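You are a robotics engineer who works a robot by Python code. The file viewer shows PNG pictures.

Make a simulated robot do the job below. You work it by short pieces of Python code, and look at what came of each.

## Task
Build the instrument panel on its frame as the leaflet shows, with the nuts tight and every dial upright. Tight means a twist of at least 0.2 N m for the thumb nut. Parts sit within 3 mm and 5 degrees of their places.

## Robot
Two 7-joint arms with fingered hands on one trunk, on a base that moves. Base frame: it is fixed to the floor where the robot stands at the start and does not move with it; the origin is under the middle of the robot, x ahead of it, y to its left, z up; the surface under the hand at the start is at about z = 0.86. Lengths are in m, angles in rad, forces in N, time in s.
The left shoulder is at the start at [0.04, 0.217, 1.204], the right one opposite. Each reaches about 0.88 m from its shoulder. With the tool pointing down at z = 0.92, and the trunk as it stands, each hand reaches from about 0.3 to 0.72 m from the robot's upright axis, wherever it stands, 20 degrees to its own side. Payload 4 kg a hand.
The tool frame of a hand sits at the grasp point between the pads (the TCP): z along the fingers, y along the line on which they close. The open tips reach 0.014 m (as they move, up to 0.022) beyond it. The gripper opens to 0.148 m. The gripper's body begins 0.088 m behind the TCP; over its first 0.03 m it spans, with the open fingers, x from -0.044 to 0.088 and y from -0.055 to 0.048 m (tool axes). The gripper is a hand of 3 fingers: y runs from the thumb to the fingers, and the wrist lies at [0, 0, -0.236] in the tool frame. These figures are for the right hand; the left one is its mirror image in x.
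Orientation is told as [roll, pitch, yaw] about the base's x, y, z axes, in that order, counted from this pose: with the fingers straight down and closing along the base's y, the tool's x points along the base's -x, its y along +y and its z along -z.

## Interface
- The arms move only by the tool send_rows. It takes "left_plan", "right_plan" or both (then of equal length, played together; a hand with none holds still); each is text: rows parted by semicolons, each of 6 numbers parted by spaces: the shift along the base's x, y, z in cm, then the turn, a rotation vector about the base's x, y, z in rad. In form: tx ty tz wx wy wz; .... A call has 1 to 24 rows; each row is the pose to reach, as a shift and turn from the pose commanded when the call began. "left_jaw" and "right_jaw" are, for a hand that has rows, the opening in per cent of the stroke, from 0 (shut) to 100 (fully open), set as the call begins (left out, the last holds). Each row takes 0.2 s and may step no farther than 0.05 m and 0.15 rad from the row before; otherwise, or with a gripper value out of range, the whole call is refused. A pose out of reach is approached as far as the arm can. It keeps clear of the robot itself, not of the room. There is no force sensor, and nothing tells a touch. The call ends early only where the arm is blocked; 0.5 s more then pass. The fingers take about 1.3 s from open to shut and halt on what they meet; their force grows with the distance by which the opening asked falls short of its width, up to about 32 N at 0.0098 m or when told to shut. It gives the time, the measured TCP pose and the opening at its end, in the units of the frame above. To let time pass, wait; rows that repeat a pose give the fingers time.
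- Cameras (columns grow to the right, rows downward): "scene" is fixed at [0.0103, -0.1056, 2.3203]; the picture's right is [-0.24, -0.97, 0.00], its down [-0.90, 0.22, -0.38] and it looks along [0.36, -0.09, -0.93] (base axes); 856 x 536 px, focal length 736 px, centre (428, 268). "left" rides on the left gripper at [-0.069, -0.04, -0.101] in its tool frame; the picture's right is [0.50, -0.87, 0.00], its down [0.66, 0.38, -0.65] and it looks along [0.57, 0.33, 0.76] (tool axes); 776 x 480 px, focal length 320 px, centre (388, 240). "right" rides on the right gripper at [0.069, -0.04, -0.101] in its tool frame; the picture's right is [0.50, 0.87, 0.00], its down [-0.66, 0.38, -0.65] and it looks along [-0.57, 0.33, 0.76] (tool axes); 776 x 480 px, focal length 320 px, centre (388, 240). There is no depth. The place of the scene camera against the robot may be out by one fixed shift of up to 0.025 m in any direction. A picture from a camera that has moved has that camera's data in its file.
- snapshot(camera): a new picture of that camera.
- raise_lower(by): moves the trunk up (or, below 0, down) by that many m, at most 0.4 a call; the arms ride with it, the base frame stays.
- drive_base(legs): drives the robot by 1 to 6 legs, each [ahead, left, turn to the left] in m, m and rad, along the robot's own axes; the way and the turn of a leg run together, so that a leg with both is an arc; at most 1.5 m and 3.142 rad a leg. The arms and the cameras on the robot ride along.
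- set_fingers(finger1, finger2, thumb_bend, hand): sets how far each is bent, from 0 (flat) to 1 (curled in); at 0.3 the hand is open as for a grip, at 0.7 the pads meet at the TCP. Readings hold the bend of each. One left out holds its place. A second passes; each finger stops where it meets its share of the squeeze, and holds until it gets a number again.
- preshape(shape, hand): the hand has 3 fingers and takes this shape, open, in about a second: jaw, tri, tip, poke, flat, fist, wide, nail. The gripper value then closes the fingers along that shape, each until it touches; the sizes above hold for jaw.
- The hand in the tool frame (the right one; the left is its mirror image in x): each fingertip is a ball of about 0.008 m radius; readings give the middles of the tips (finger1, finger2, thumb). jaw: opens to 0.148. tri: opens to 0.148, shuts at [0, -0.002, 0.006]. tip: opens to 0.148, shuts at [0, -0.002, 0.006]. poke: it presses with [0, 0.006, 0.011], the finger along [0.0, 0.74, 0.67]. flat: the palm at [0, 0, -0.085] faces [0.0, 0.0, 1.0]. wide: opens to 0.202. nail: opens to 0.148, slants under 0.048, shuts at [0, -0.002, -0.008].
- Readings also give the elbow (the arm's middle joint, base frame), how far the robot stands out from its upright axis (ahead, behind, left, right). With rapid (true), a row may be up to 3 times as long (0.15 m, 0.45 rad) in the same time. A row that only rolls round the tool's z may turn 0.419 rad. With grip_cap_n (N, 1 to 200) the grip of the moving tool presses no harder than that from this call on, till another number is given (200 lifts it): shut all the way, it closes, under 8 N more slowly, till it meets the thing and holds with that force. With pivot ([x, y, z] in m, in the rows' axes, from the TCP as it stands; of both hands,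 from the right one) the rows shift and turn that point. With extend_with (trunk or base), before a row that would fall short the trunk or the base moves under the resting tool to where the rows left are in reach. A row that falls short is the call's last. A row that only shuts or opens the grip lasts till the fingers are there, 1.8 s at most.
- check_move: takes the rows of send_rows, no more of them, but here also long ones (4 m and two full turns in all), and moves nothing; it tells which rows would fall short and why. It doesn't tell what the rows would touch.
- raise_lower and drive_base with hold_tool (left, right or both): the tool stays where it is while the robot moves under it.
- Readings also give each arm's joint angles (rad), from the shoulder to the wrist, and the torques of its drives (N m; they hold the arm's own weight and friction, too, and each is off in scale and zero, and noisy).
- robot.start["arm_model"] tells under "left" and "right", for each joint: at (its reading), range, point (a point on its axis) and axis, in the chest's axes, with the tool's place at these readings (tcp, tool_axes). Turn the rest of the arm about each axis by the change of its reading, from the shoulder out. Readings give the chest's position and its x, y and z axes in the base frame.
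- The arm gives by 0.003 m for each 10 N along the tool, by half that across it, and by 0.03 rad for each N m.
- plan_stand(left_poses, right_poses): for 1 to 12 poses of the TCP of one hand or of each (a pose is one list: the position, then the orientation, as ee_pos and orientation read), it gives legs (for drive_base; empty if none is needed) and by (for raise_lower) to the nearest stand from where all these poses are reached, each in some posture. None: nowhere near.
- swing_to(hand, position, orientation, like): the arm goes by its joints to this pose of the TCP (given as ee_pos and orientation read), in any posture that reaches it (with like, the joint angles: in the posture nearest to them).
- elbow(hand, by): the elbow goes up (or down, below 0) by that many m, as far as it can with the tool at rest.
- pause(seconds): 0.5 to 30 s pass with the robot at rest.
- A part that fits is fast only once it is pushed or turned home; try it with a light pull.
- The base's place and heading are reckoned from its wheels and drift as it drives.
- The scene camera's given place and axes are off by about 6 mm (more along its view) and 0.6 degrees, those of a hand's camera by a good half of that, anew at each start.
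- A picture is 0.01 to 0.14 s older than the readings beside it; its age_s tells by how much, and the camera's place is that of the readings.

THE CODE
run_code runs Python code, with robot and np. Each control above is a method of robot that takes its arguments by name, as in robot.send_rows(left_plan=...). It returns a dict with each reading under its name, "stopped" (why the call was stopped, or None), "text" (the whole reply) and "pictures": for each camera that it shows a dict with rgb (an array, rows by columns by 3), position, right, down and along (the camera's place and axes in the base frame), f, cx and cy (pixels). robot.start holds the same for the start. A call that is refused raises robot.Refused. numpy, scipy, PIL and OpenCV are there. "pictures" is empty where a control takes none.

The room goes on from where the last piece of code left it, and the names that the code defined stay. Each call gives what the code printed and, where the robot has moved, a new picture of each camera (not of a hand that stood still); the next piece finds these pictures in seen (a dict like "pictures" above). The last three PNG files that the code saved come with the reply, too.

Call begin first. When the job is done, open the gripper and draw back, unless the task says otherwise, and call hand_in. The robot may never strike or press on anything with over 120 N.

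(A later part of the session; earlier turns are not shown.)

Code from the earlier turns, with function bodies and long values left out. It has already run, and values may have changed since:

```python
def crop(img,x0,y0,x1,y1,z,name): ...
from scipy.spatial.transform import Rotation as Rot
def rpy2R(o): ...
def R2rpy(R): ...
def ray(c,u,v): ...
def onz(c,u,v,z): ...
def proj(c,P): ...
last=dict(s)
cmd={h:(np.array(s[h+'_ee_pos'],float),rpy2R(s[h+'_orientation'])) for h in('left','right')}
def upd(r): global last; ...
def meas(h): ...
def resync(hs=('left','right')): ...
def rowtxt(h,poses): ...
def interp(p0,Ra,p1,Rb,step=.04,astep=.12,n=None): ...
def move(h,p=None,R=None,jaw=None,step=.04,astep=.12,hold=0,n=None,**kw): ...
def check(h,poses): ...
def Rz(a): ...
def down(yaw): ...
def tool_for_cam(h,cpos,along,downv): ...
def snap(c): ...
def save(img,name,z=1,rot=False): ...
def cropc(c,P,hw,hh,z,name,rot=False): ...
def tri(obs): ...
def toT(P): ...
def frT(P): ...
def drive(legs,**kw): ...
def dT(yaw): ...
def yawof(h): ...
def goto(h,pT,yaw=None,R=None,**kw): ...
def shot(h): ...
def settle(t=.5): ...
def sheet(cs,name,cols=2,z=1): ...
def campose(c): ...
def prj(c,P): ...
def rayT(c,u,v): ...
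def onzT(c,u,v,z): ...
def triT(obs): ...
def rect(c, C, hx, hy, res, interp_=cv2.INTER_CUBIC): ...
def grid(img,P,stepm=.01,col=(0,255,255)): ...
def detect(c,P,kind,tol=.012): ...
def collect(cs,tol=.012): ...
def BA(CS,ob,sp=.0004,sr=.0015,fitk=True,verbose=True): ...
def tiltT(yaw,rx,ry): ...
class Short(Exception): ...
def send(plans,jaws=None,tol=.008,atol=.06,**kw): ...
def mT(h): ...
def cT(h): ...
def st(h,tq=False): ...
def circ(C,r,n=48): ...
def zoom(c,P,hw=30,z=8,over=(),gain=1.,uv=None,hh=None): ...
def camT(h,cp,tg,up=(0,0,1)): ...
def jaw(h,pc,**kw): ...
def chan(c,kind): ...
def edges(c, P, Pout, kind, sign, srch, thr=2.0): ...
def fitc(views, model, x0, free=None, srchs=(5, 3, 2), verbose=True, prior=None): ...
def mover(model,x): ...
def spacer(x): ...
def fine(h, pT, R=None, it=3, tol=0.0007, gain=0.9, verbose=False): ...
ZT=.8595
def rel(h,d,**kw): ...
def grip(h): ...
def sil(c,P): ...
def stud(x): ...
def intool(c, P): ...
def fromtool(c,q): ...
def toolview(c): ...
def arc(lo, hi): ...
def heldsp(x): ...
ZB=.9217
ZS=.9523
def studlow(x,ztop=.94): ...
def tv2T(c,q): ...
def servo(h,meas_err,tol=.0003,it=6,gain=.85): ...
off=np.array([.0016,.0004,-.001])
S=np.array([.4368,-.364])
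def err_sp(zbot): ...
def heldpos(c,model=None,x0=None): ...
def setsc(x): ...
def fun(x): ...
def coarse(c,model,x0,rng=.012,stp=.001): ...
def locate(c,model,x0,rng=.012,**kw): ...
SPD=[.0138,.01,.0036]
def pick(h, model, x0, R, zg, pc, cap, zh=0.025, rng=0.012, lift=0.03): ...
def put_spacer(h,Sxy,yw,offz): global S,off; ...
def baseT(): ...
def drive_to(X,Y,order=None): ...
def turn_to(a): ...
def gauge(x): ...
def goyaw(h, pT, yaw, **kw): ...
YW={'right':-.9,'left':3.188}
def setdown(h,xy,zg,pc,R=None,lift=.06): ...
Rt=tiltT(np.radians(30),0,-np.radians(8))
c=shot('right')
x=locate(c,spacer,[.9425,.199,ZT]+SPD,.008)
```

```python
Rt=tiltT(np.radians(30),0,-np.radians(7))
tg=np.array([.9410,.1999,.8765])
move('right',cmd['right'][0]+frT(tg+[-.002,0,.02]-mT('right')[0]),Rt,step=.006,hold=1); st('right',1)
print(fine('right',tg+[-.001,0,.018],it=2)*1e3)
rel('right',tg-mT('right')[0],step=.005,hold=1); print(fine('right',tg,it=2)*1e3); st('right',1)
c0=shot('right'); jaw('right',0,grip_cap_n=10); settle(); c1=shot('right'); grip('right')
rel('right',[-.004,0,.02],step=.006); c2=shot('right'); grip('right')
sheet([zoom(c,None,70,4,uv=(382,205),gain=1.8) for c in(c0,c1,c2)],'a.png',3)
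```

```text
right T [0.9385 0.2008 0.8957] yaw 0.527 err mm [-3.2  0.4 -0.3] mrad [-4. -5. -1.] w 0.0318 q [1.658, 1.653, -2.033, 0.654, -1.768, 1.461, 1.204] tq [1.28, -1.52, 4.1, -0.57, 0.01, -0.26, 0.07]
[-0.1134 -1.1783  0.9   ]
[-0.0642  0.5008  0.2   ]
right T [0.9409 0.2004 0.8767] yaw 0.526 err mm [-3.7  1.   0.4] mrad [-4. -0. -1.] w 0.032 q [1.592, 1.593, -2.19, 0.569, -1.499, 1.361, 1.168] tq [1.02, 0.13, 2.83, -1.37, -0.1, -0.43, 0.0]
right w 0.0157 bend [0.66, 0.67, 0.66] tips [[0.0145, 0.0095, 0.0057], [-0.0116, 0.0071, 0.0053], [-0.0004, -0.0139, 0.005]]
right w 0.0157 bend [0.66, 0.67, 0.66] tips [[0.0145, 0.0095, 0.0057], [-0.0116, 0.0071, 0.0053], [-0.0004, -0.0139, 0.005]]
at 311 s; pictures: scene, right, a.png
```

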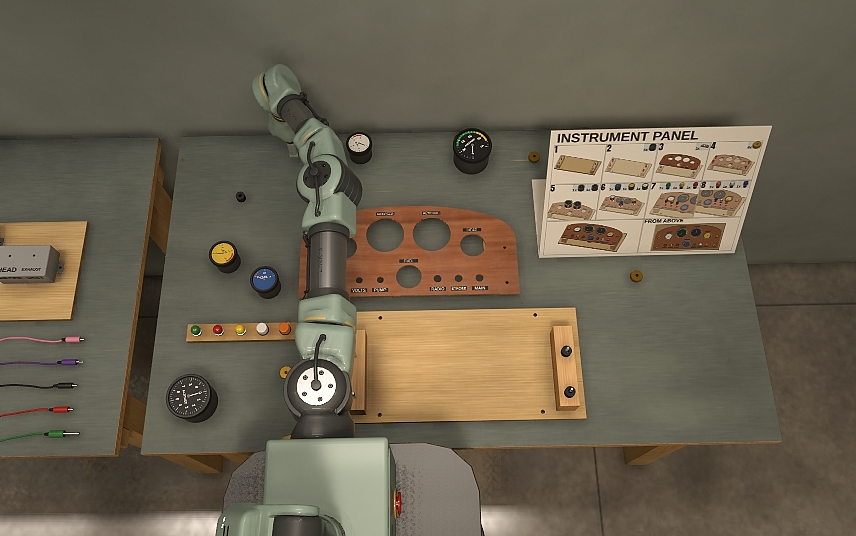

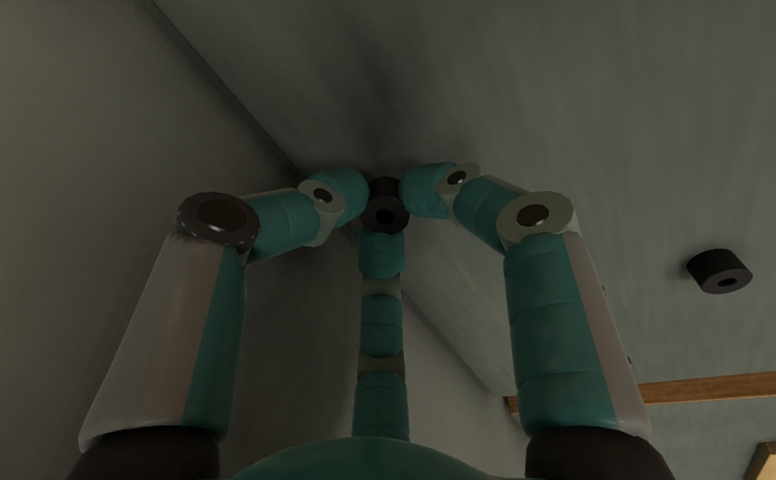

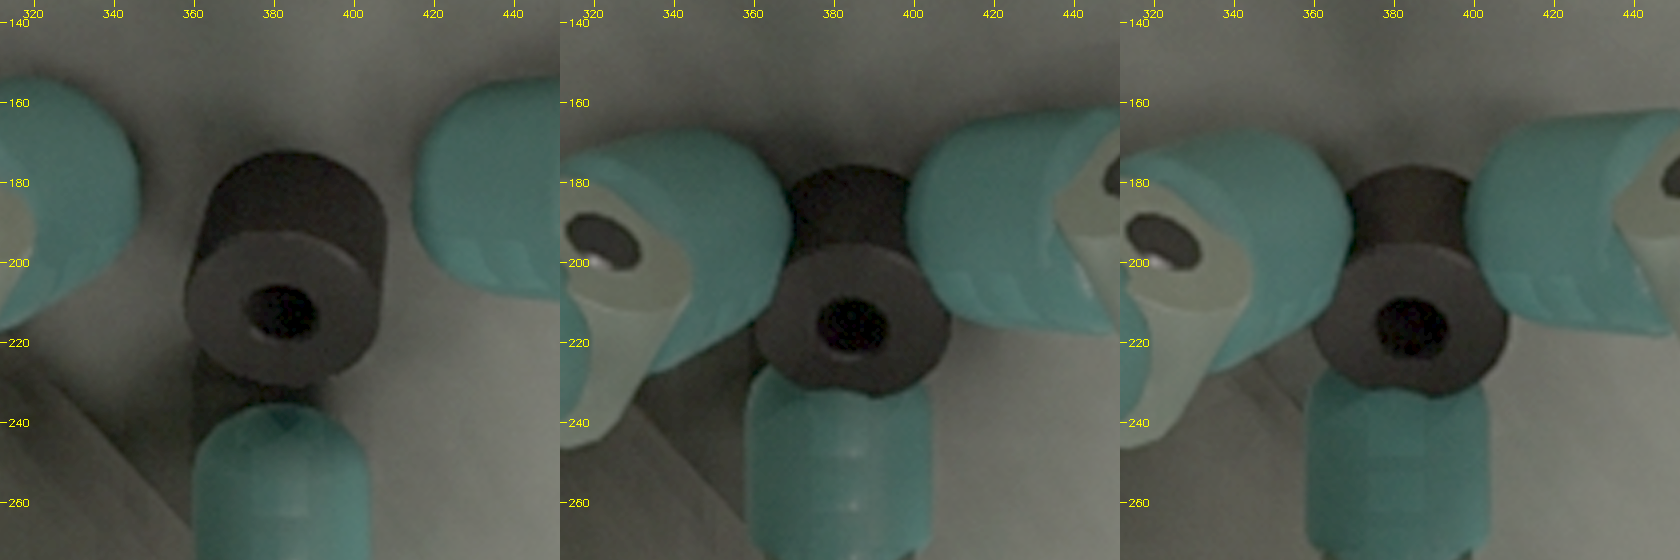

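```python
Rt2=tiltT(np.radians(30),0,-np.radians(2))
goto('right',[.85,.21,.905],R=Rt2,step=.02)
setdown('right',[.85,.21],.8768,25,Rt2,lift=.035)
yw=np.radians(30); YW['right']=yw
x,c0,c1,c2=pick('right',spacer,[.85,.21,ZT]+SPD,dT(yw),.8752,25,10)
print(toT(c0['tcp'][0]))
for cc in(c0,c1,c2): fitc([toolview(cc)],heldsp,[0.001,0,-.002,.0138],free=[0,1])
```

```text
right T [0.849  0.2103 0.8766] yaw 0.525 err mm [-2.2 -0.5 -0.1] mrad [-4. -6.  4.] w 0.0158 q [1.583, 1.841, -1.888, 1.201, -1.923, 1.494, 1.555] tq [0.23, -0.01, 6.22, 0.16, 0.07, -0.19, 0.06]
fit [0.849  0.2108 0.8595 0.0138 0.01   0.0036] n 116 med 0.27 in 0.87
fit [0.8474 0.2119 0.8595 0.0138 0.01   0.0036] n 116 med 0.17 in 0.94
fine [ 0.7411  0.6245 -0.1   ]
right w 0.0153 bend [0.66, 0.67, 0.66] tips [[0.0134, 0.0076, 0.0058], [-0.0131, 0.0057, 0.0053], [0.0001, -0.0145, 0.005]]
right w 0.0154 bend [0.66, 0.67, 0.66] tips [[0.0143, 0.0083, 0.0062], [-0.0127, 0.0071, 0.0039], [0.0001, -0.0145, 0.005]]
[0.8481 0.2125 0.8751]
fit [-0.0002  0.     -0.002   0.0138] n 92 med 0.19 in 0.85
fit [ 0.0007  0.001  -0.002   0.0138] n 98 med 0.24 in 0.83
fit [ 0.0006  0.0009 -0.002   0.0138] n 101 med 0.18 in 0.83
at 327 s; pictures: scene, right, down.png, pick.png
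```

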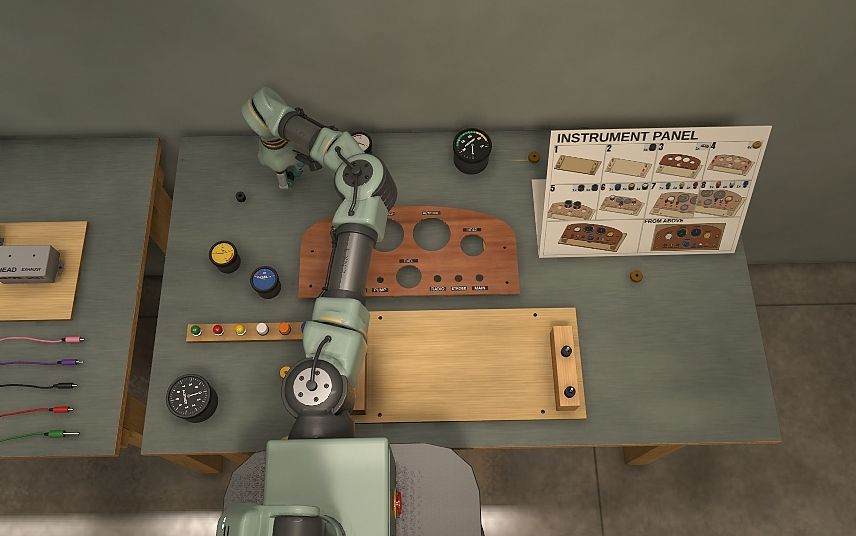

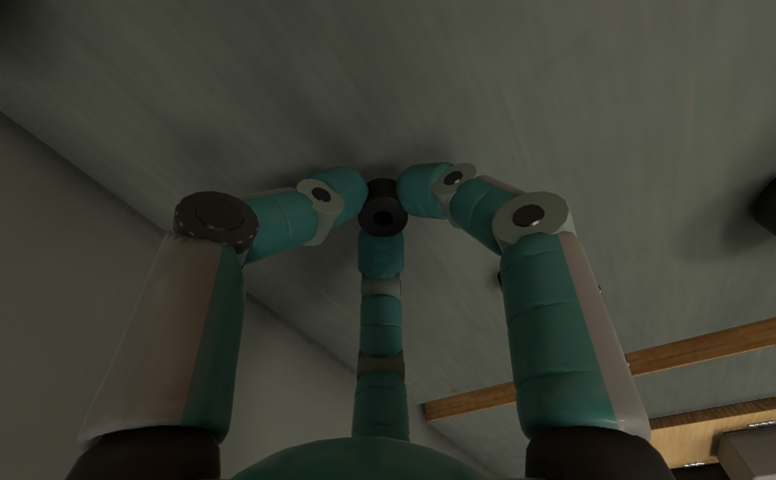

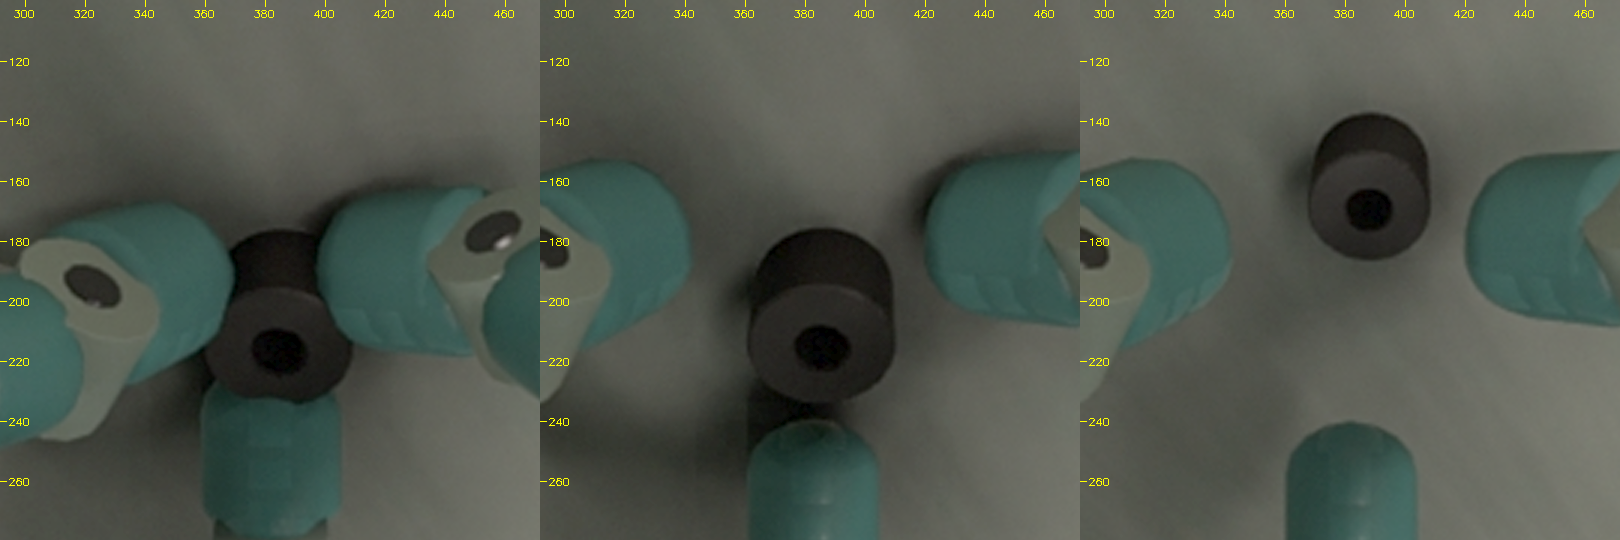

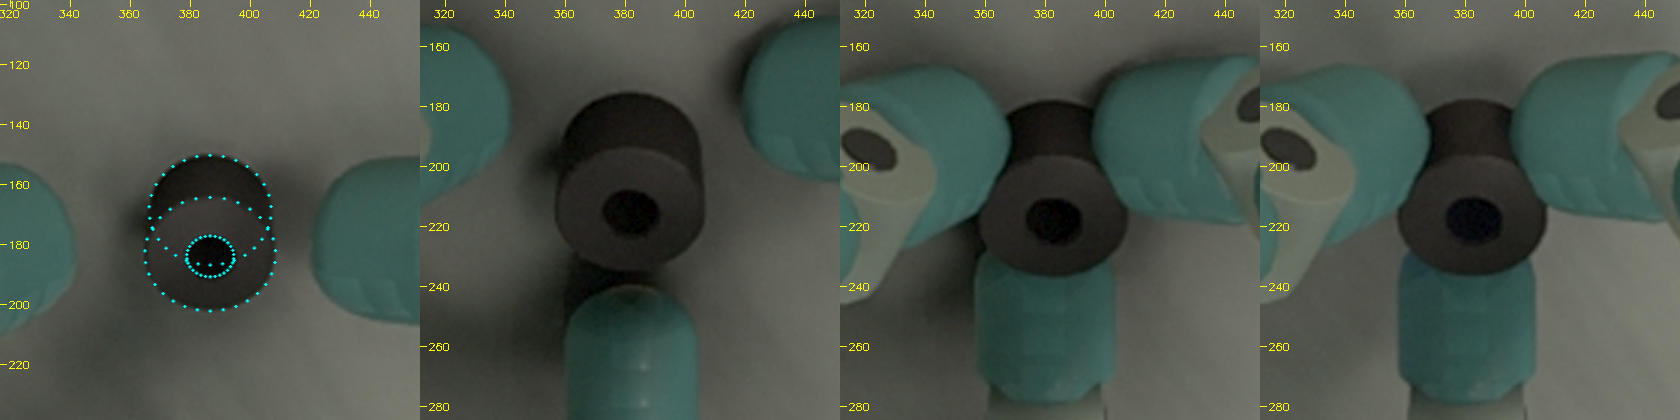

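```python
goto('right',[.80,.23,1.02],yw); goyaw('right',[.44,.40,1.02],1.57); st('right'); print(last['right_elbow'])
drive_to(.06,-.33); YW['right']=yawof('right')
goto('right',[.436,.055,.995],1.57,hold=1); st('right')
c=shot('right'); xs=locate(c,stud,[.436,.055,ZS,ZB,.0029],.016); xf=locate(c,stud,[xs[0]-.08,xs[1],ZS,ZB,.0029],.005)
save(zoom(c,xs[:3],100,4,mover(stud,xs)[:2]+mover(stud,xf)[:2],gain=1.2),'a.png')
```

```text
right T [0.4351 0.4015 1.0193] yaw 1.574 err mm [-4.9  1.5 -0.7] mrad [3. 0. 4.] w 0.0153 q [1.354, 1.279, -1.134, 2.197, -2.295, 2.243, 1.695]
[0.6649, 0.0609, 1.1949]
base [-0.0154, -0.3369, 1.359] T [ 0.0608 -0.3317] 90.86496435827888
right T [0.436  0.0508 0.996 ] yaw 1.568 err mm [-0.  -4.2  1. ] mrad [ 5.  1. -2.] w 0.0148 q [1.292, 1.293, -1.147, 2.145, -2.307, 2.159, 1.67]
fit [0.4357 0.0475 0.9523 0.9217 0.0029] n 93 med 0.24 in 0.82
fit [0.3492 0.0434 0.9523 0.9217 0.0029] n 45 med 0.37 in 0.64
at 335 s; pictures: scene, right, left, a.png
```

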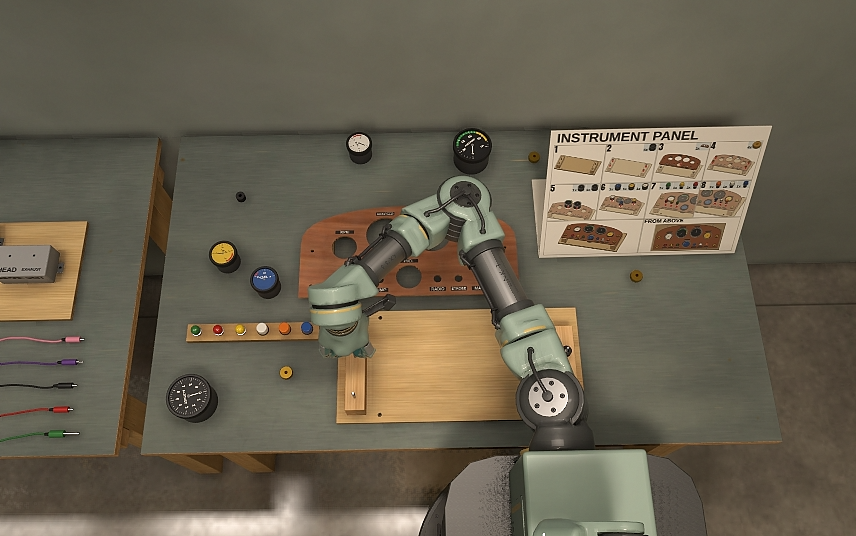

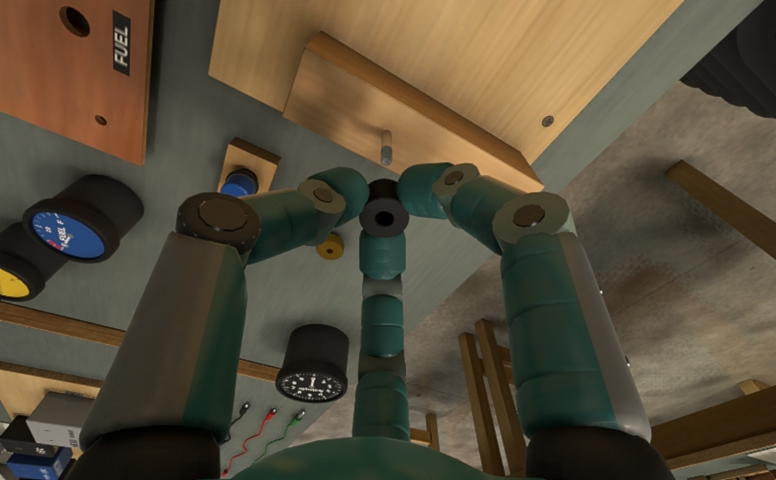

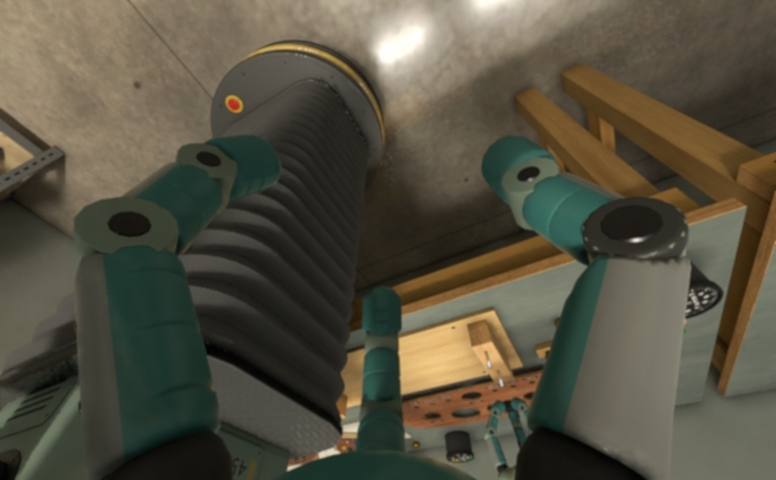

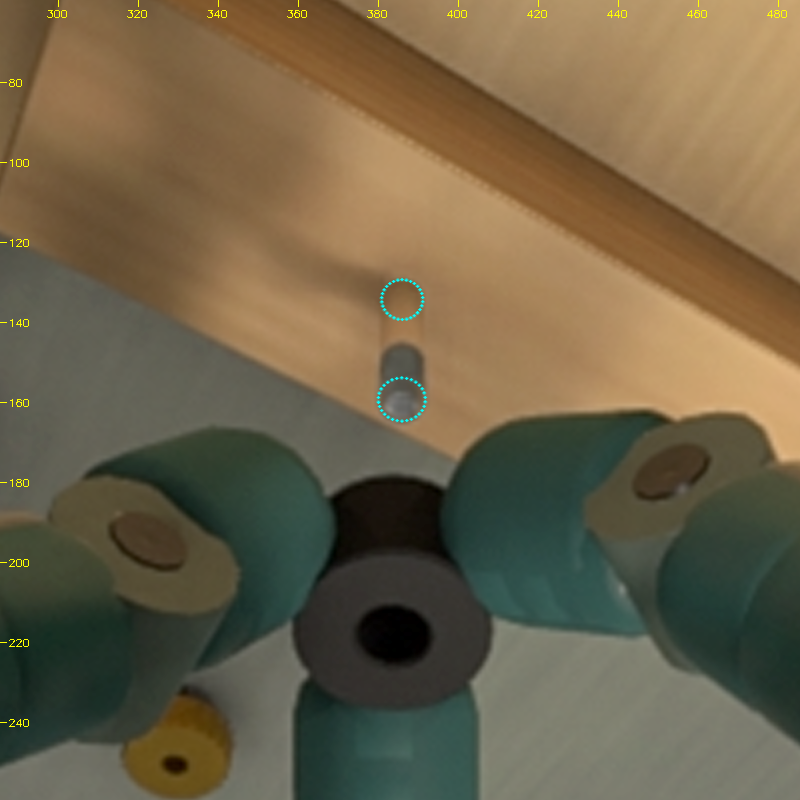

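```python
put_spacer('right',xs[:2],1.57,-.0018)
```

```text
fit [0.4356 0.0489 0.9523 0.9217 0.0029] n 105 med 0.18 in 0.83
fit [ 0.0008  0.0019 -0.0018  0.0138] n 96 med 0.18 in 0.99
  err mm [ 0.03 -0.4  -0.4 ] z 0.9713
  err mm [ 0.16 -0.49 -0.4 ] z 0.9713
  err mm [0.49 0.12 0.6 ] z 0.9703
  err mm [0.44 0.21 0.6 ] z 0.9703
  err mm [-0.57  0.66 -1.1 ] z 0.9720
  err mm [-0.16 -1.06  1.5 ] z 0.9694
  end err mm [ 0.02  0.95 -1.3 ]
stud [0.4351 0.0493] (62, 0.07681854422498005, 0.9354838709677419)
Traceback (most recent call last):
  File "code47", line 1, in <module>
    put_spacer('right',xs[:2],1.57,-.0018)
    ~~~~~~~~~~^^^^^^^^^^^^^^^^^^^^^^^^^^^^
  File "code34", line 10, in put_spacer
    assert np.linalg.norm(e[:2])<.0007
           ^^^^^^^^^^^^^^^^^^^^^^^^^^^
AssertionError
at 343 s; pictures: scene, right
```

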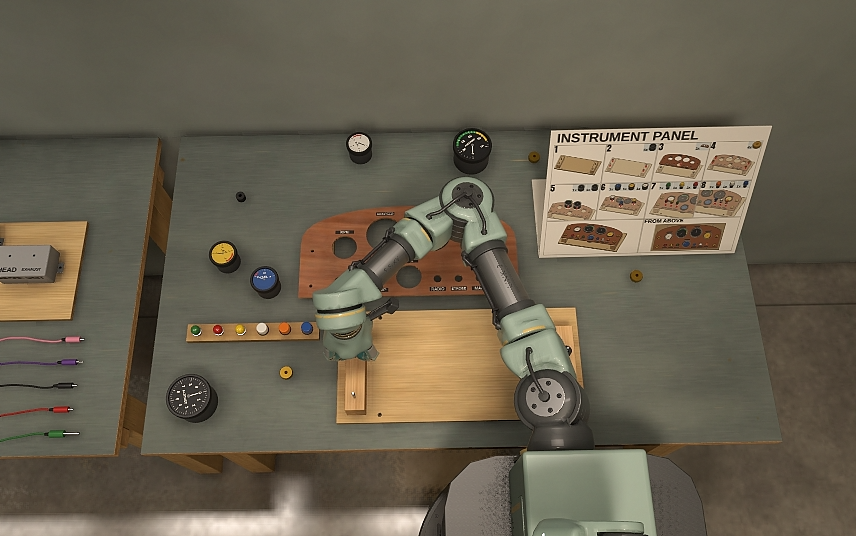

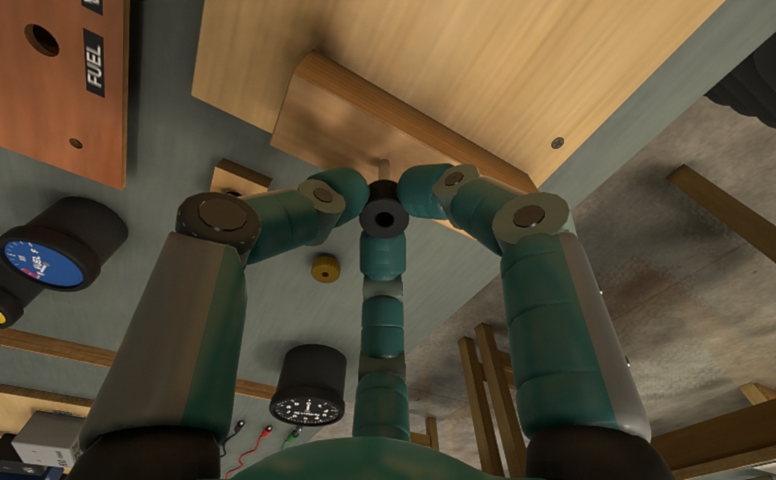

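```python
def servo(h,meas_err,tol=.0004,it=8,gain=.55):
    for k in range(it):
        c=shot(h); e=meas_err(c); print('  err mm',np.round(e*1e3,2),'z %.4f'%mT(h)[0][2])
        if np.linalg.norm(e[:2])<tol and abs(e[2])<.0015: return c,e
        g=.9 if np.linalg.norm(e[:2])>.0015 else gain
        rel(h,np.r_[g*e[:2],e[2]*(.8 if abs(e[2])>.0015 else .2)],hold=1)
    c=shot(h); e=meas_err(c); print('  end err mm',np.round(e*1e3,2)); return c,e
def finish_spacer(h):
    global S
    f=err_sp(ZS+.003); c,e=servo(h,f); S=f.x[:2]; print('stud',S,fitc.info)
    assert np.linalg.norm(e[:2])<.0007
    h0=heldpos(c); W=[c]
    for k in range(4):
        rel(h,[0,0,-.003],hold=1); c=shot(h); W.append(c); dh=heldpos(c)-h0
        print(k,'shift',np.round(dh*1e3,2),'z err %.1f'%((meas(h)[0]-cmd[h][0])[2]*1e3))
        if np.linalg.norm(dh)>.0013: break
    else:
        dz=ZB+.0005+.0138-off[2]-mT(h)[0][2]
        rel(h,[0,0,dz],step=.004,hold=1); W.append(shot(h)); st(h)
        jaw(h,25); rel(h,[0,0,.06],step=.015); W.append(shot(h))
    sheet([zoom(c,None,50,4,uv=(382,190),gain=1.5) for c in W],'put.png',4)
def put_spacer(h,Sxy,yw,offz,rng=.005):
    global off,S
    R=dT(yw); S=np.array(Sxy,float)
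    goto(h,[S[0],S[1],.992],yw,hold=1); fine(h,[S[0],S[1],.99],R,it=2)
    c=shot(h); xs=locate(c,stud,[S[0],S[1],ZS,ZB,.0029],rng); S=xs[:2]; assert fitc.info[2]>.7 and fitc.info[0]>80
    off=fitc([toolview(c)],heldsp,[0.001,0,offz,.0138],free=[0,1])[:3]
    B=tv2T(c,off-[0,0,.0138]); rel(h,np.r_[S,ZS+.004]-B,step=.008,hold=1)
    finish_spacer(h)
finish_spacer('right')
```

```text
err mm [ 0.01  0.94 -1.3 ] z 0.9722
  err mm [ 0.59 -0.77  0.5 ] z 0.9704
  err mm [ 0.58 -0.79  0.5 ] z 0.9704
  err mm [-0.49  0.43 -0.8 ] z 0.9717
  err mm [ 0.65  0.44 -0.6 ] z 0.9715
  err mm [ 0.63  0.24 -0.2 ] z 0.9711
  err mm [-0.03  0.23 -0.7 ] z 0.9716
stud [0.4351 0.0475] (64, 0.06606534141825857, 0.90625)
0 shift [-0.07 -0.1 ] z err 1.7
1 shift [-0.08 -0.09] z err 1.1
2 shift [-0.01  0.04] z err 0.2
3 shift [0.19 0.3 ] z err 2.4
right T [0.4381 0.0471 0.9382] yaw 1.571 err mm [-0.7 -3.   2.8] mrad [2. 3. 1.] w 0.0158 q [1.121, 1.306, -1.159, 2.152, -2.327, 1.965, 1.763]
at 354 s; pictures: scene, right, put.png
```

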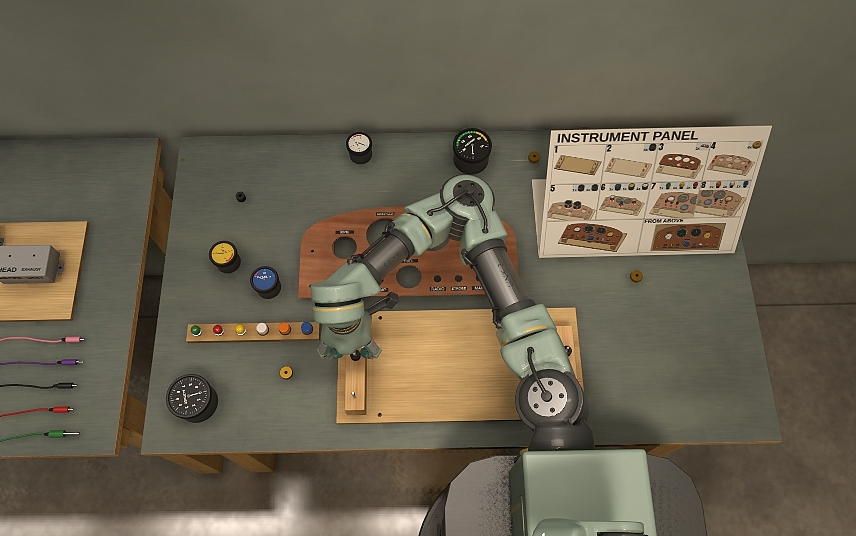

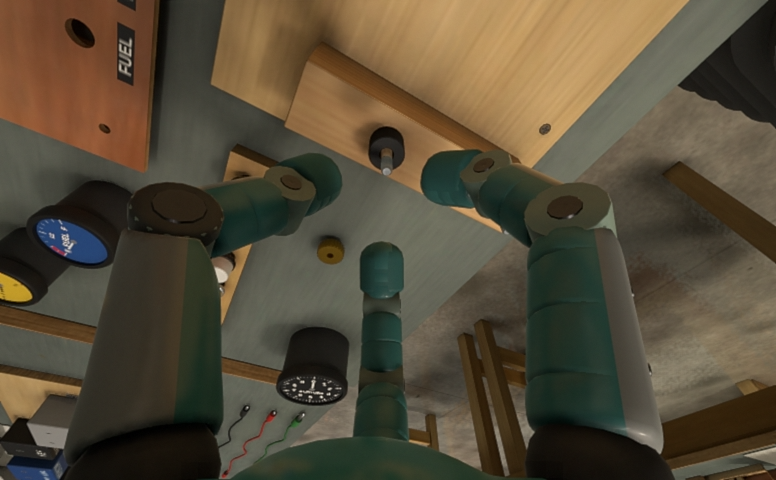

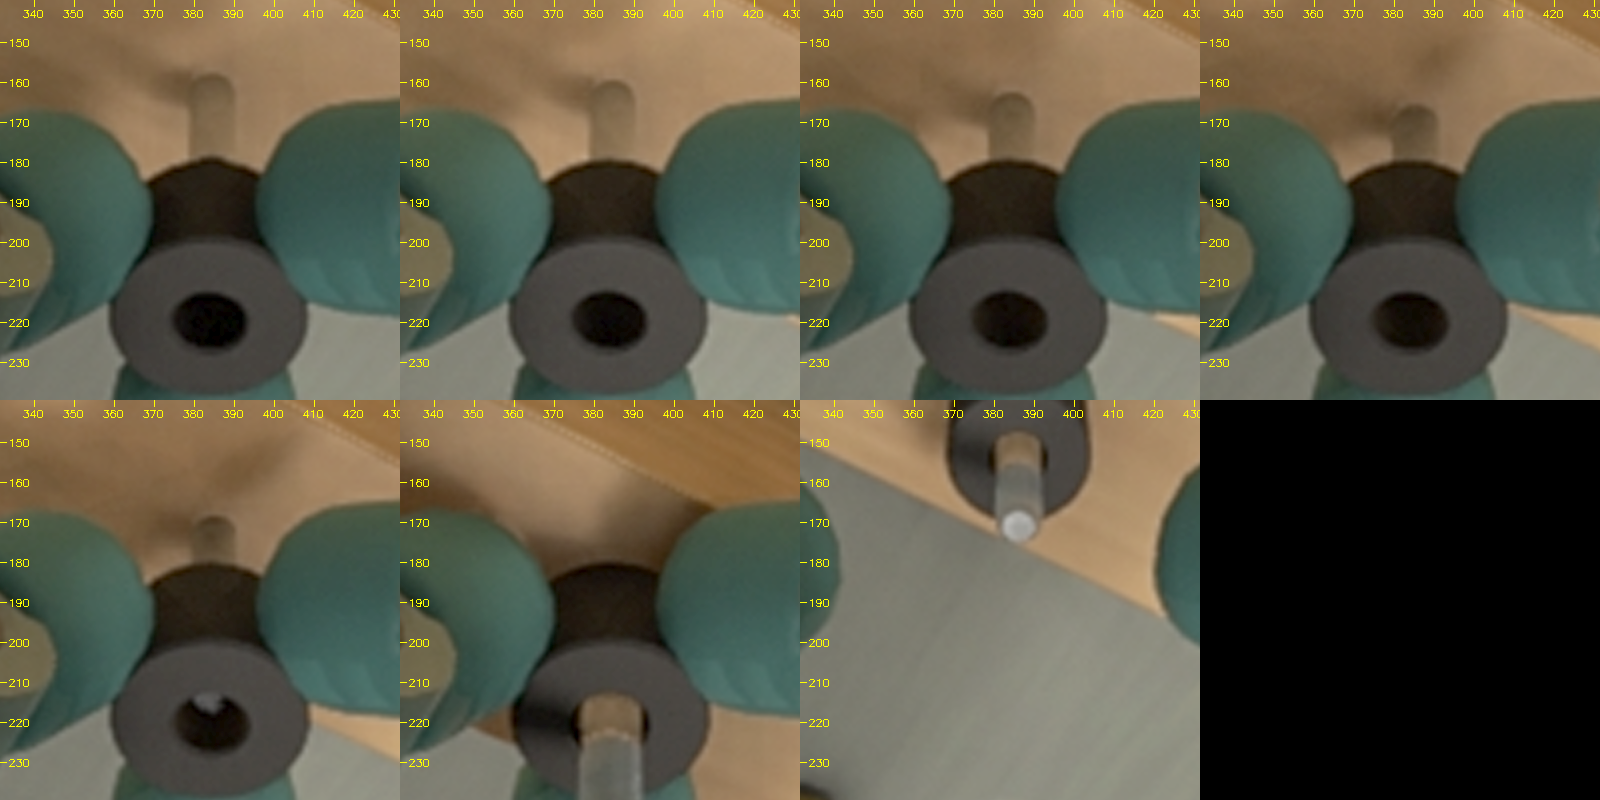

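```python
goto('right',[.44,.05,1.03],1.57)
drive_to(.07,.03); YW['right']=yawof('right')
goyaw('right',[.78,.32,1.0],.5); goto('right',[.815,.325,.95],.5,hold=1); st('right')
x,c0,c1,c2=pick('right',spacer,[.817,.326,ZT]+SPD,dT(.5),.8752,25,10)
print(toT(c0['tcp'][0]))
for cc in(c0,c1,c2): fitc([toolview(cc)],heldsp,[0.001,0,-.002,.0138],free=[0,1])
```

```text
base [0.0803, 0.022, 1.362] T [0.0733 0.0395] 91.03685169681813
right T [0.8147 0.3261 0.9473] yaw 0.499 err mm [-0.3  1.1 -2.7] mrad [-1.  4. -1.] w 0.0383 q [1.119, 1.642, -1.258, 1.121, -2.025, 1.759, 1.592]
fit [0.8168 0.3235 0.8595 0.0138 0.01   0.0036] n 110 med 0.14 in 0.97
fit [0.818  0.3225 0.8595 0.0138 0.01   0.0036] n 116 med 0.15 in 1.00
fine [0.3274 0.7896 0.2   ]
right w 0.0152 bend [0.66, 0.67, 0.66] tips [[0.0143, 0.0078, 0.0066], [-0.0107, 0.0069, 0.0049], [0.0, -0.0153, 0.0067]]
right w 0.0158 bend [0.66, 0.67, 0.66] tips [[0.0143, 0.0078, 0.0066], [-0.0123, 0.0071, 0.0049], [0.0, -0.0151, 0.0041]]
[0.8184 0.3233 0.8754]
fit [-0.0013  0.0002 -0.002   0.0138] n 93 med 0.16 in 0.99
fit [-0.0005  0.0003 -0.002   0.0138] n 96 med 0.16 in 0.98
fit [-0.0003  0.0003 -0.002   0.0138] n 102 med 0.11 in 0.99
at 370 s; pictures: scene, right, left, pick.png
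```

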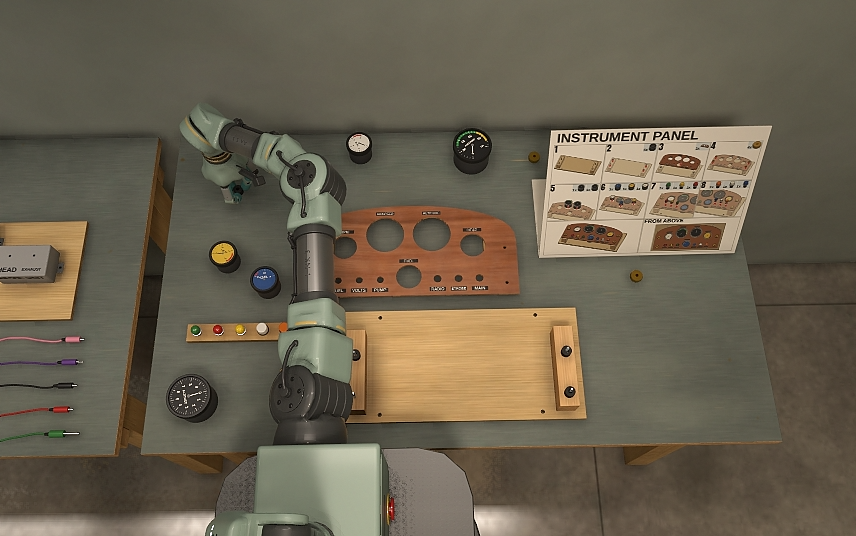

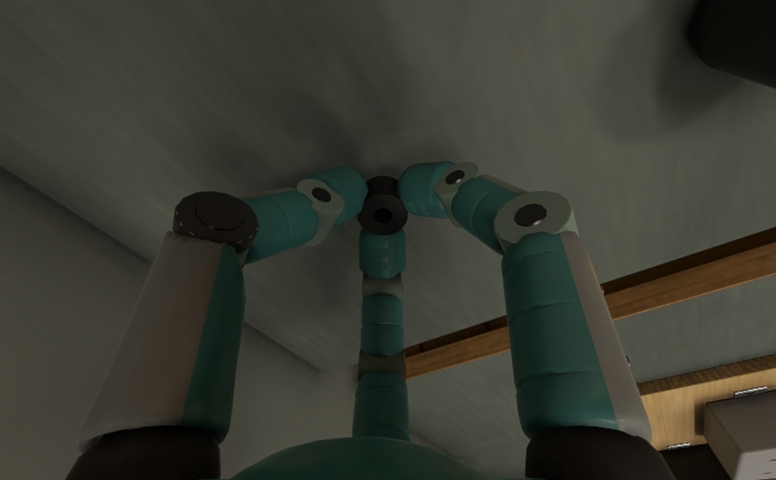

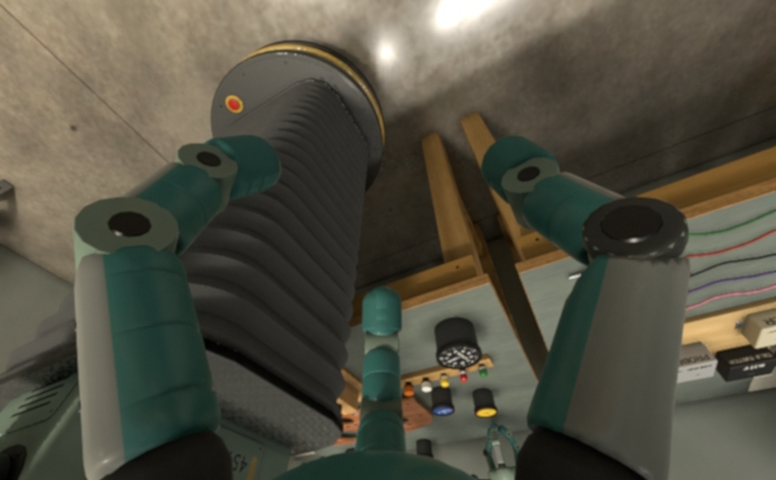

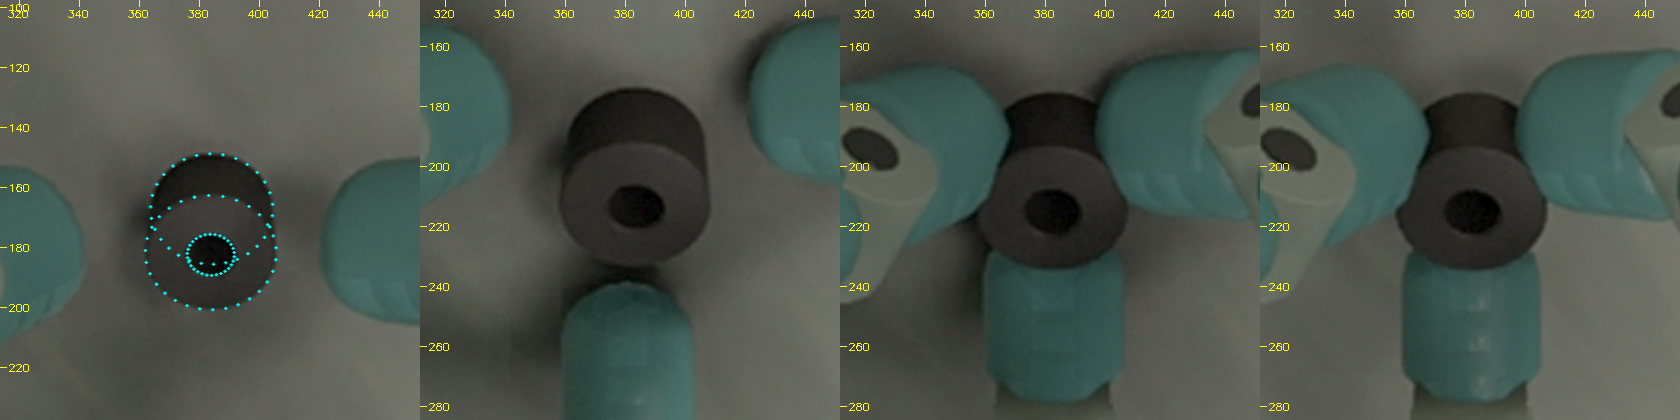

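```python
goto('right',[.80,.32,1.02],.5); goyaw('right',[.40,.42,1.02],1.57)
drive_to(.06,-.34); YW['right']=yawof('right')
put_spacer('right',[.3555,.047],1.57,-.0025,rng=.012)
```

```text
base [-0.0212, -0.3415, 1.352] T [ 0.0562 -0.3375] 90.46389390168731
fit [0.3553 0.0478 0.9523 0.9217 0.0029] n 105 med 0.20 in 0.84
fit [ 0.0002  0.0003 -0.0025  0.0138] n 96 med 0.16 in 0.97
  err mm [-0.32 -1.   -1.  ] z 0.9726
  err mm [-0.25 -0.82  0.5 ] z 0.9711
  err mm [-0.13 -0.87  0.6 ] z 0.9710
  err mm [0.26 0.05 0.5 ] z 0.9711
stud [0.3563 0.0475] (71, 0.06899283930432652, 0.8873239436619719)
0 shift [0.   0.02] z err 0.5
1 shift [-0.09  0.03] z err 0.1
2 shift [-0.12  0.03] z err 1.4
3 shift [-0.04  0.04] z err 1.2
right T [0.3576 0.0479 0.9385] yaw 1.566 err mm [2.3 2.3 1.2] mrad [ 1.  1. -4.] w 0.0153 q [1.04, 1.07, -1.016, 2.203, -2.515, 2.217, 1.843]
at 390 s; pictures: scene, right, left, put.png
```

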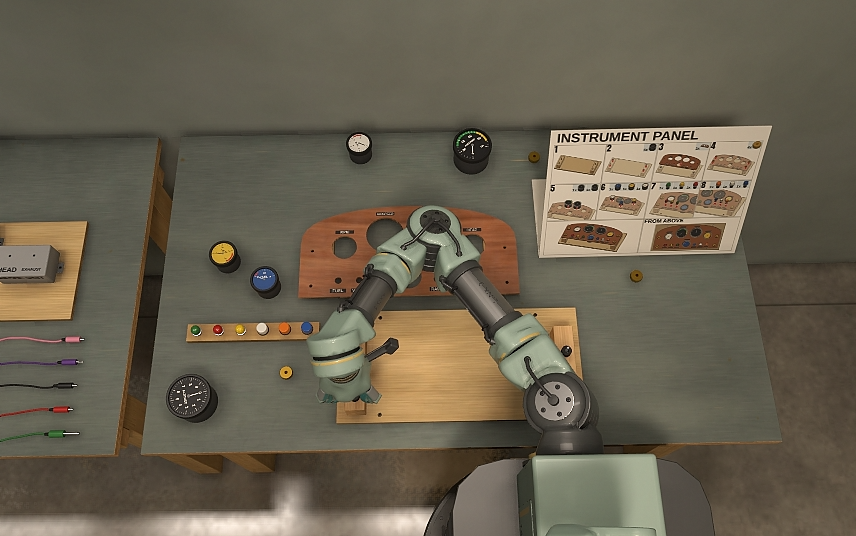

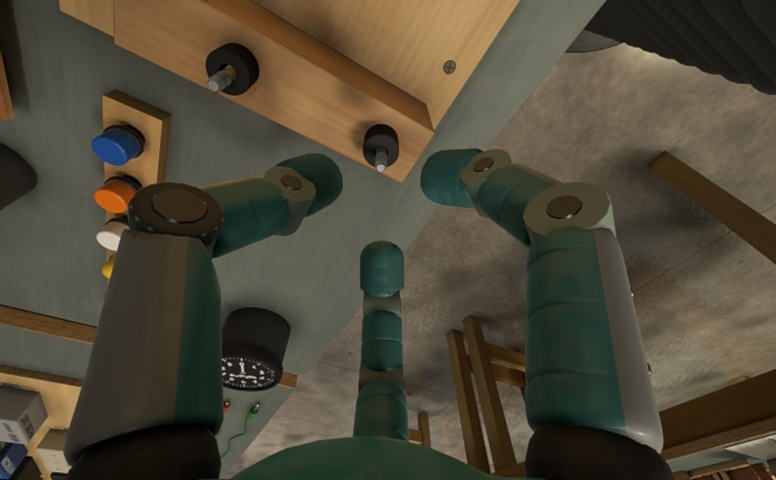

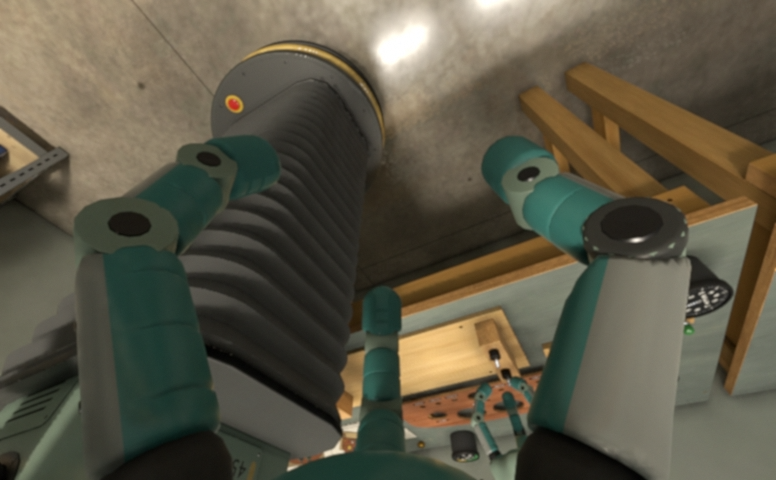

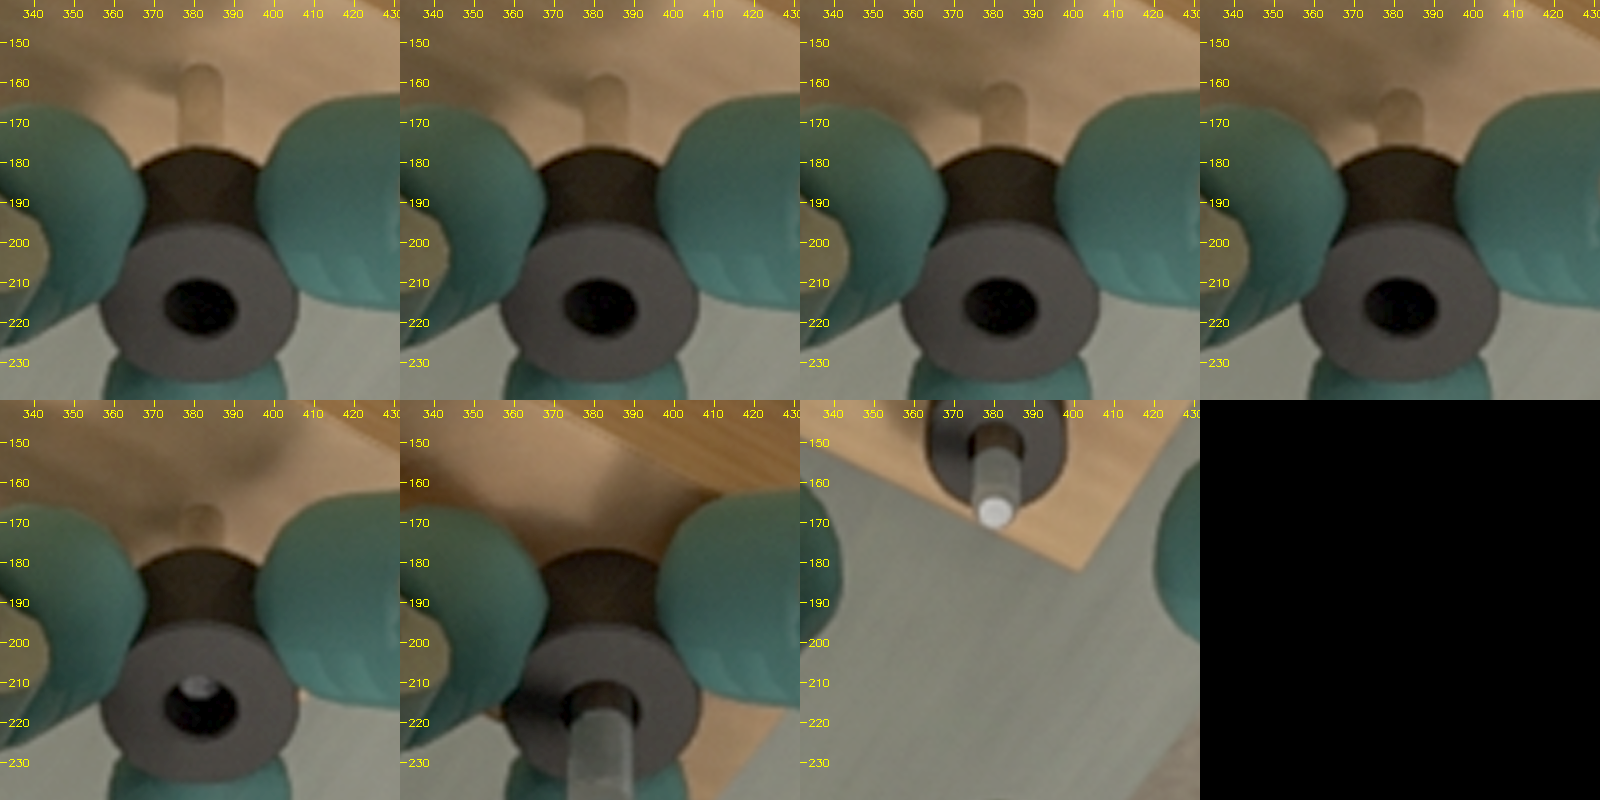

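```python
goto('right',[.40,.04,1.05],1.57)
drive_to(.078,-.34); YW['right']=yawof('right')
goyaw('right',[.78,-.12,1.05],-.5,jaw=60); st('right'); print(toT(last['right_elbow']))
goto('right',[.86,-.17,1.03],-1.05,hold=1); st('right'); print(toT(last['right_elbow'])); V=[shot('right')]
save(V[0]['rgb'],'a.png',2,True)
```

```text
base [0.0003, -0.351, 1.347] T [ 0.0793 -0.3419] 90.1774150041219
right T [ 0.7807 -0.12    1.0498] yaw -0.500 err mm [ 0.7  0.  -0.2] mrad [-4. -1. -0.] w 0.0885 q [1.166, 1.871, -1.086, 1.464, -2.166, 2.07, 2.574]
[ 0.6545 -0.3684  1.258 ]
right T [ 0.8592 -0.1697  1.0302] yaw -1.054 err mm [-0.8  0.3  0.2] mrad [-2.  1. -4.] w 0.0885 q [1.241, 1.845, -1.206, 1.11, -2.192, 2.03, 2.81]
[ 0.655  -0.3624  1.2418]
at 399 s; pictures: scene, right, left, a.png
```

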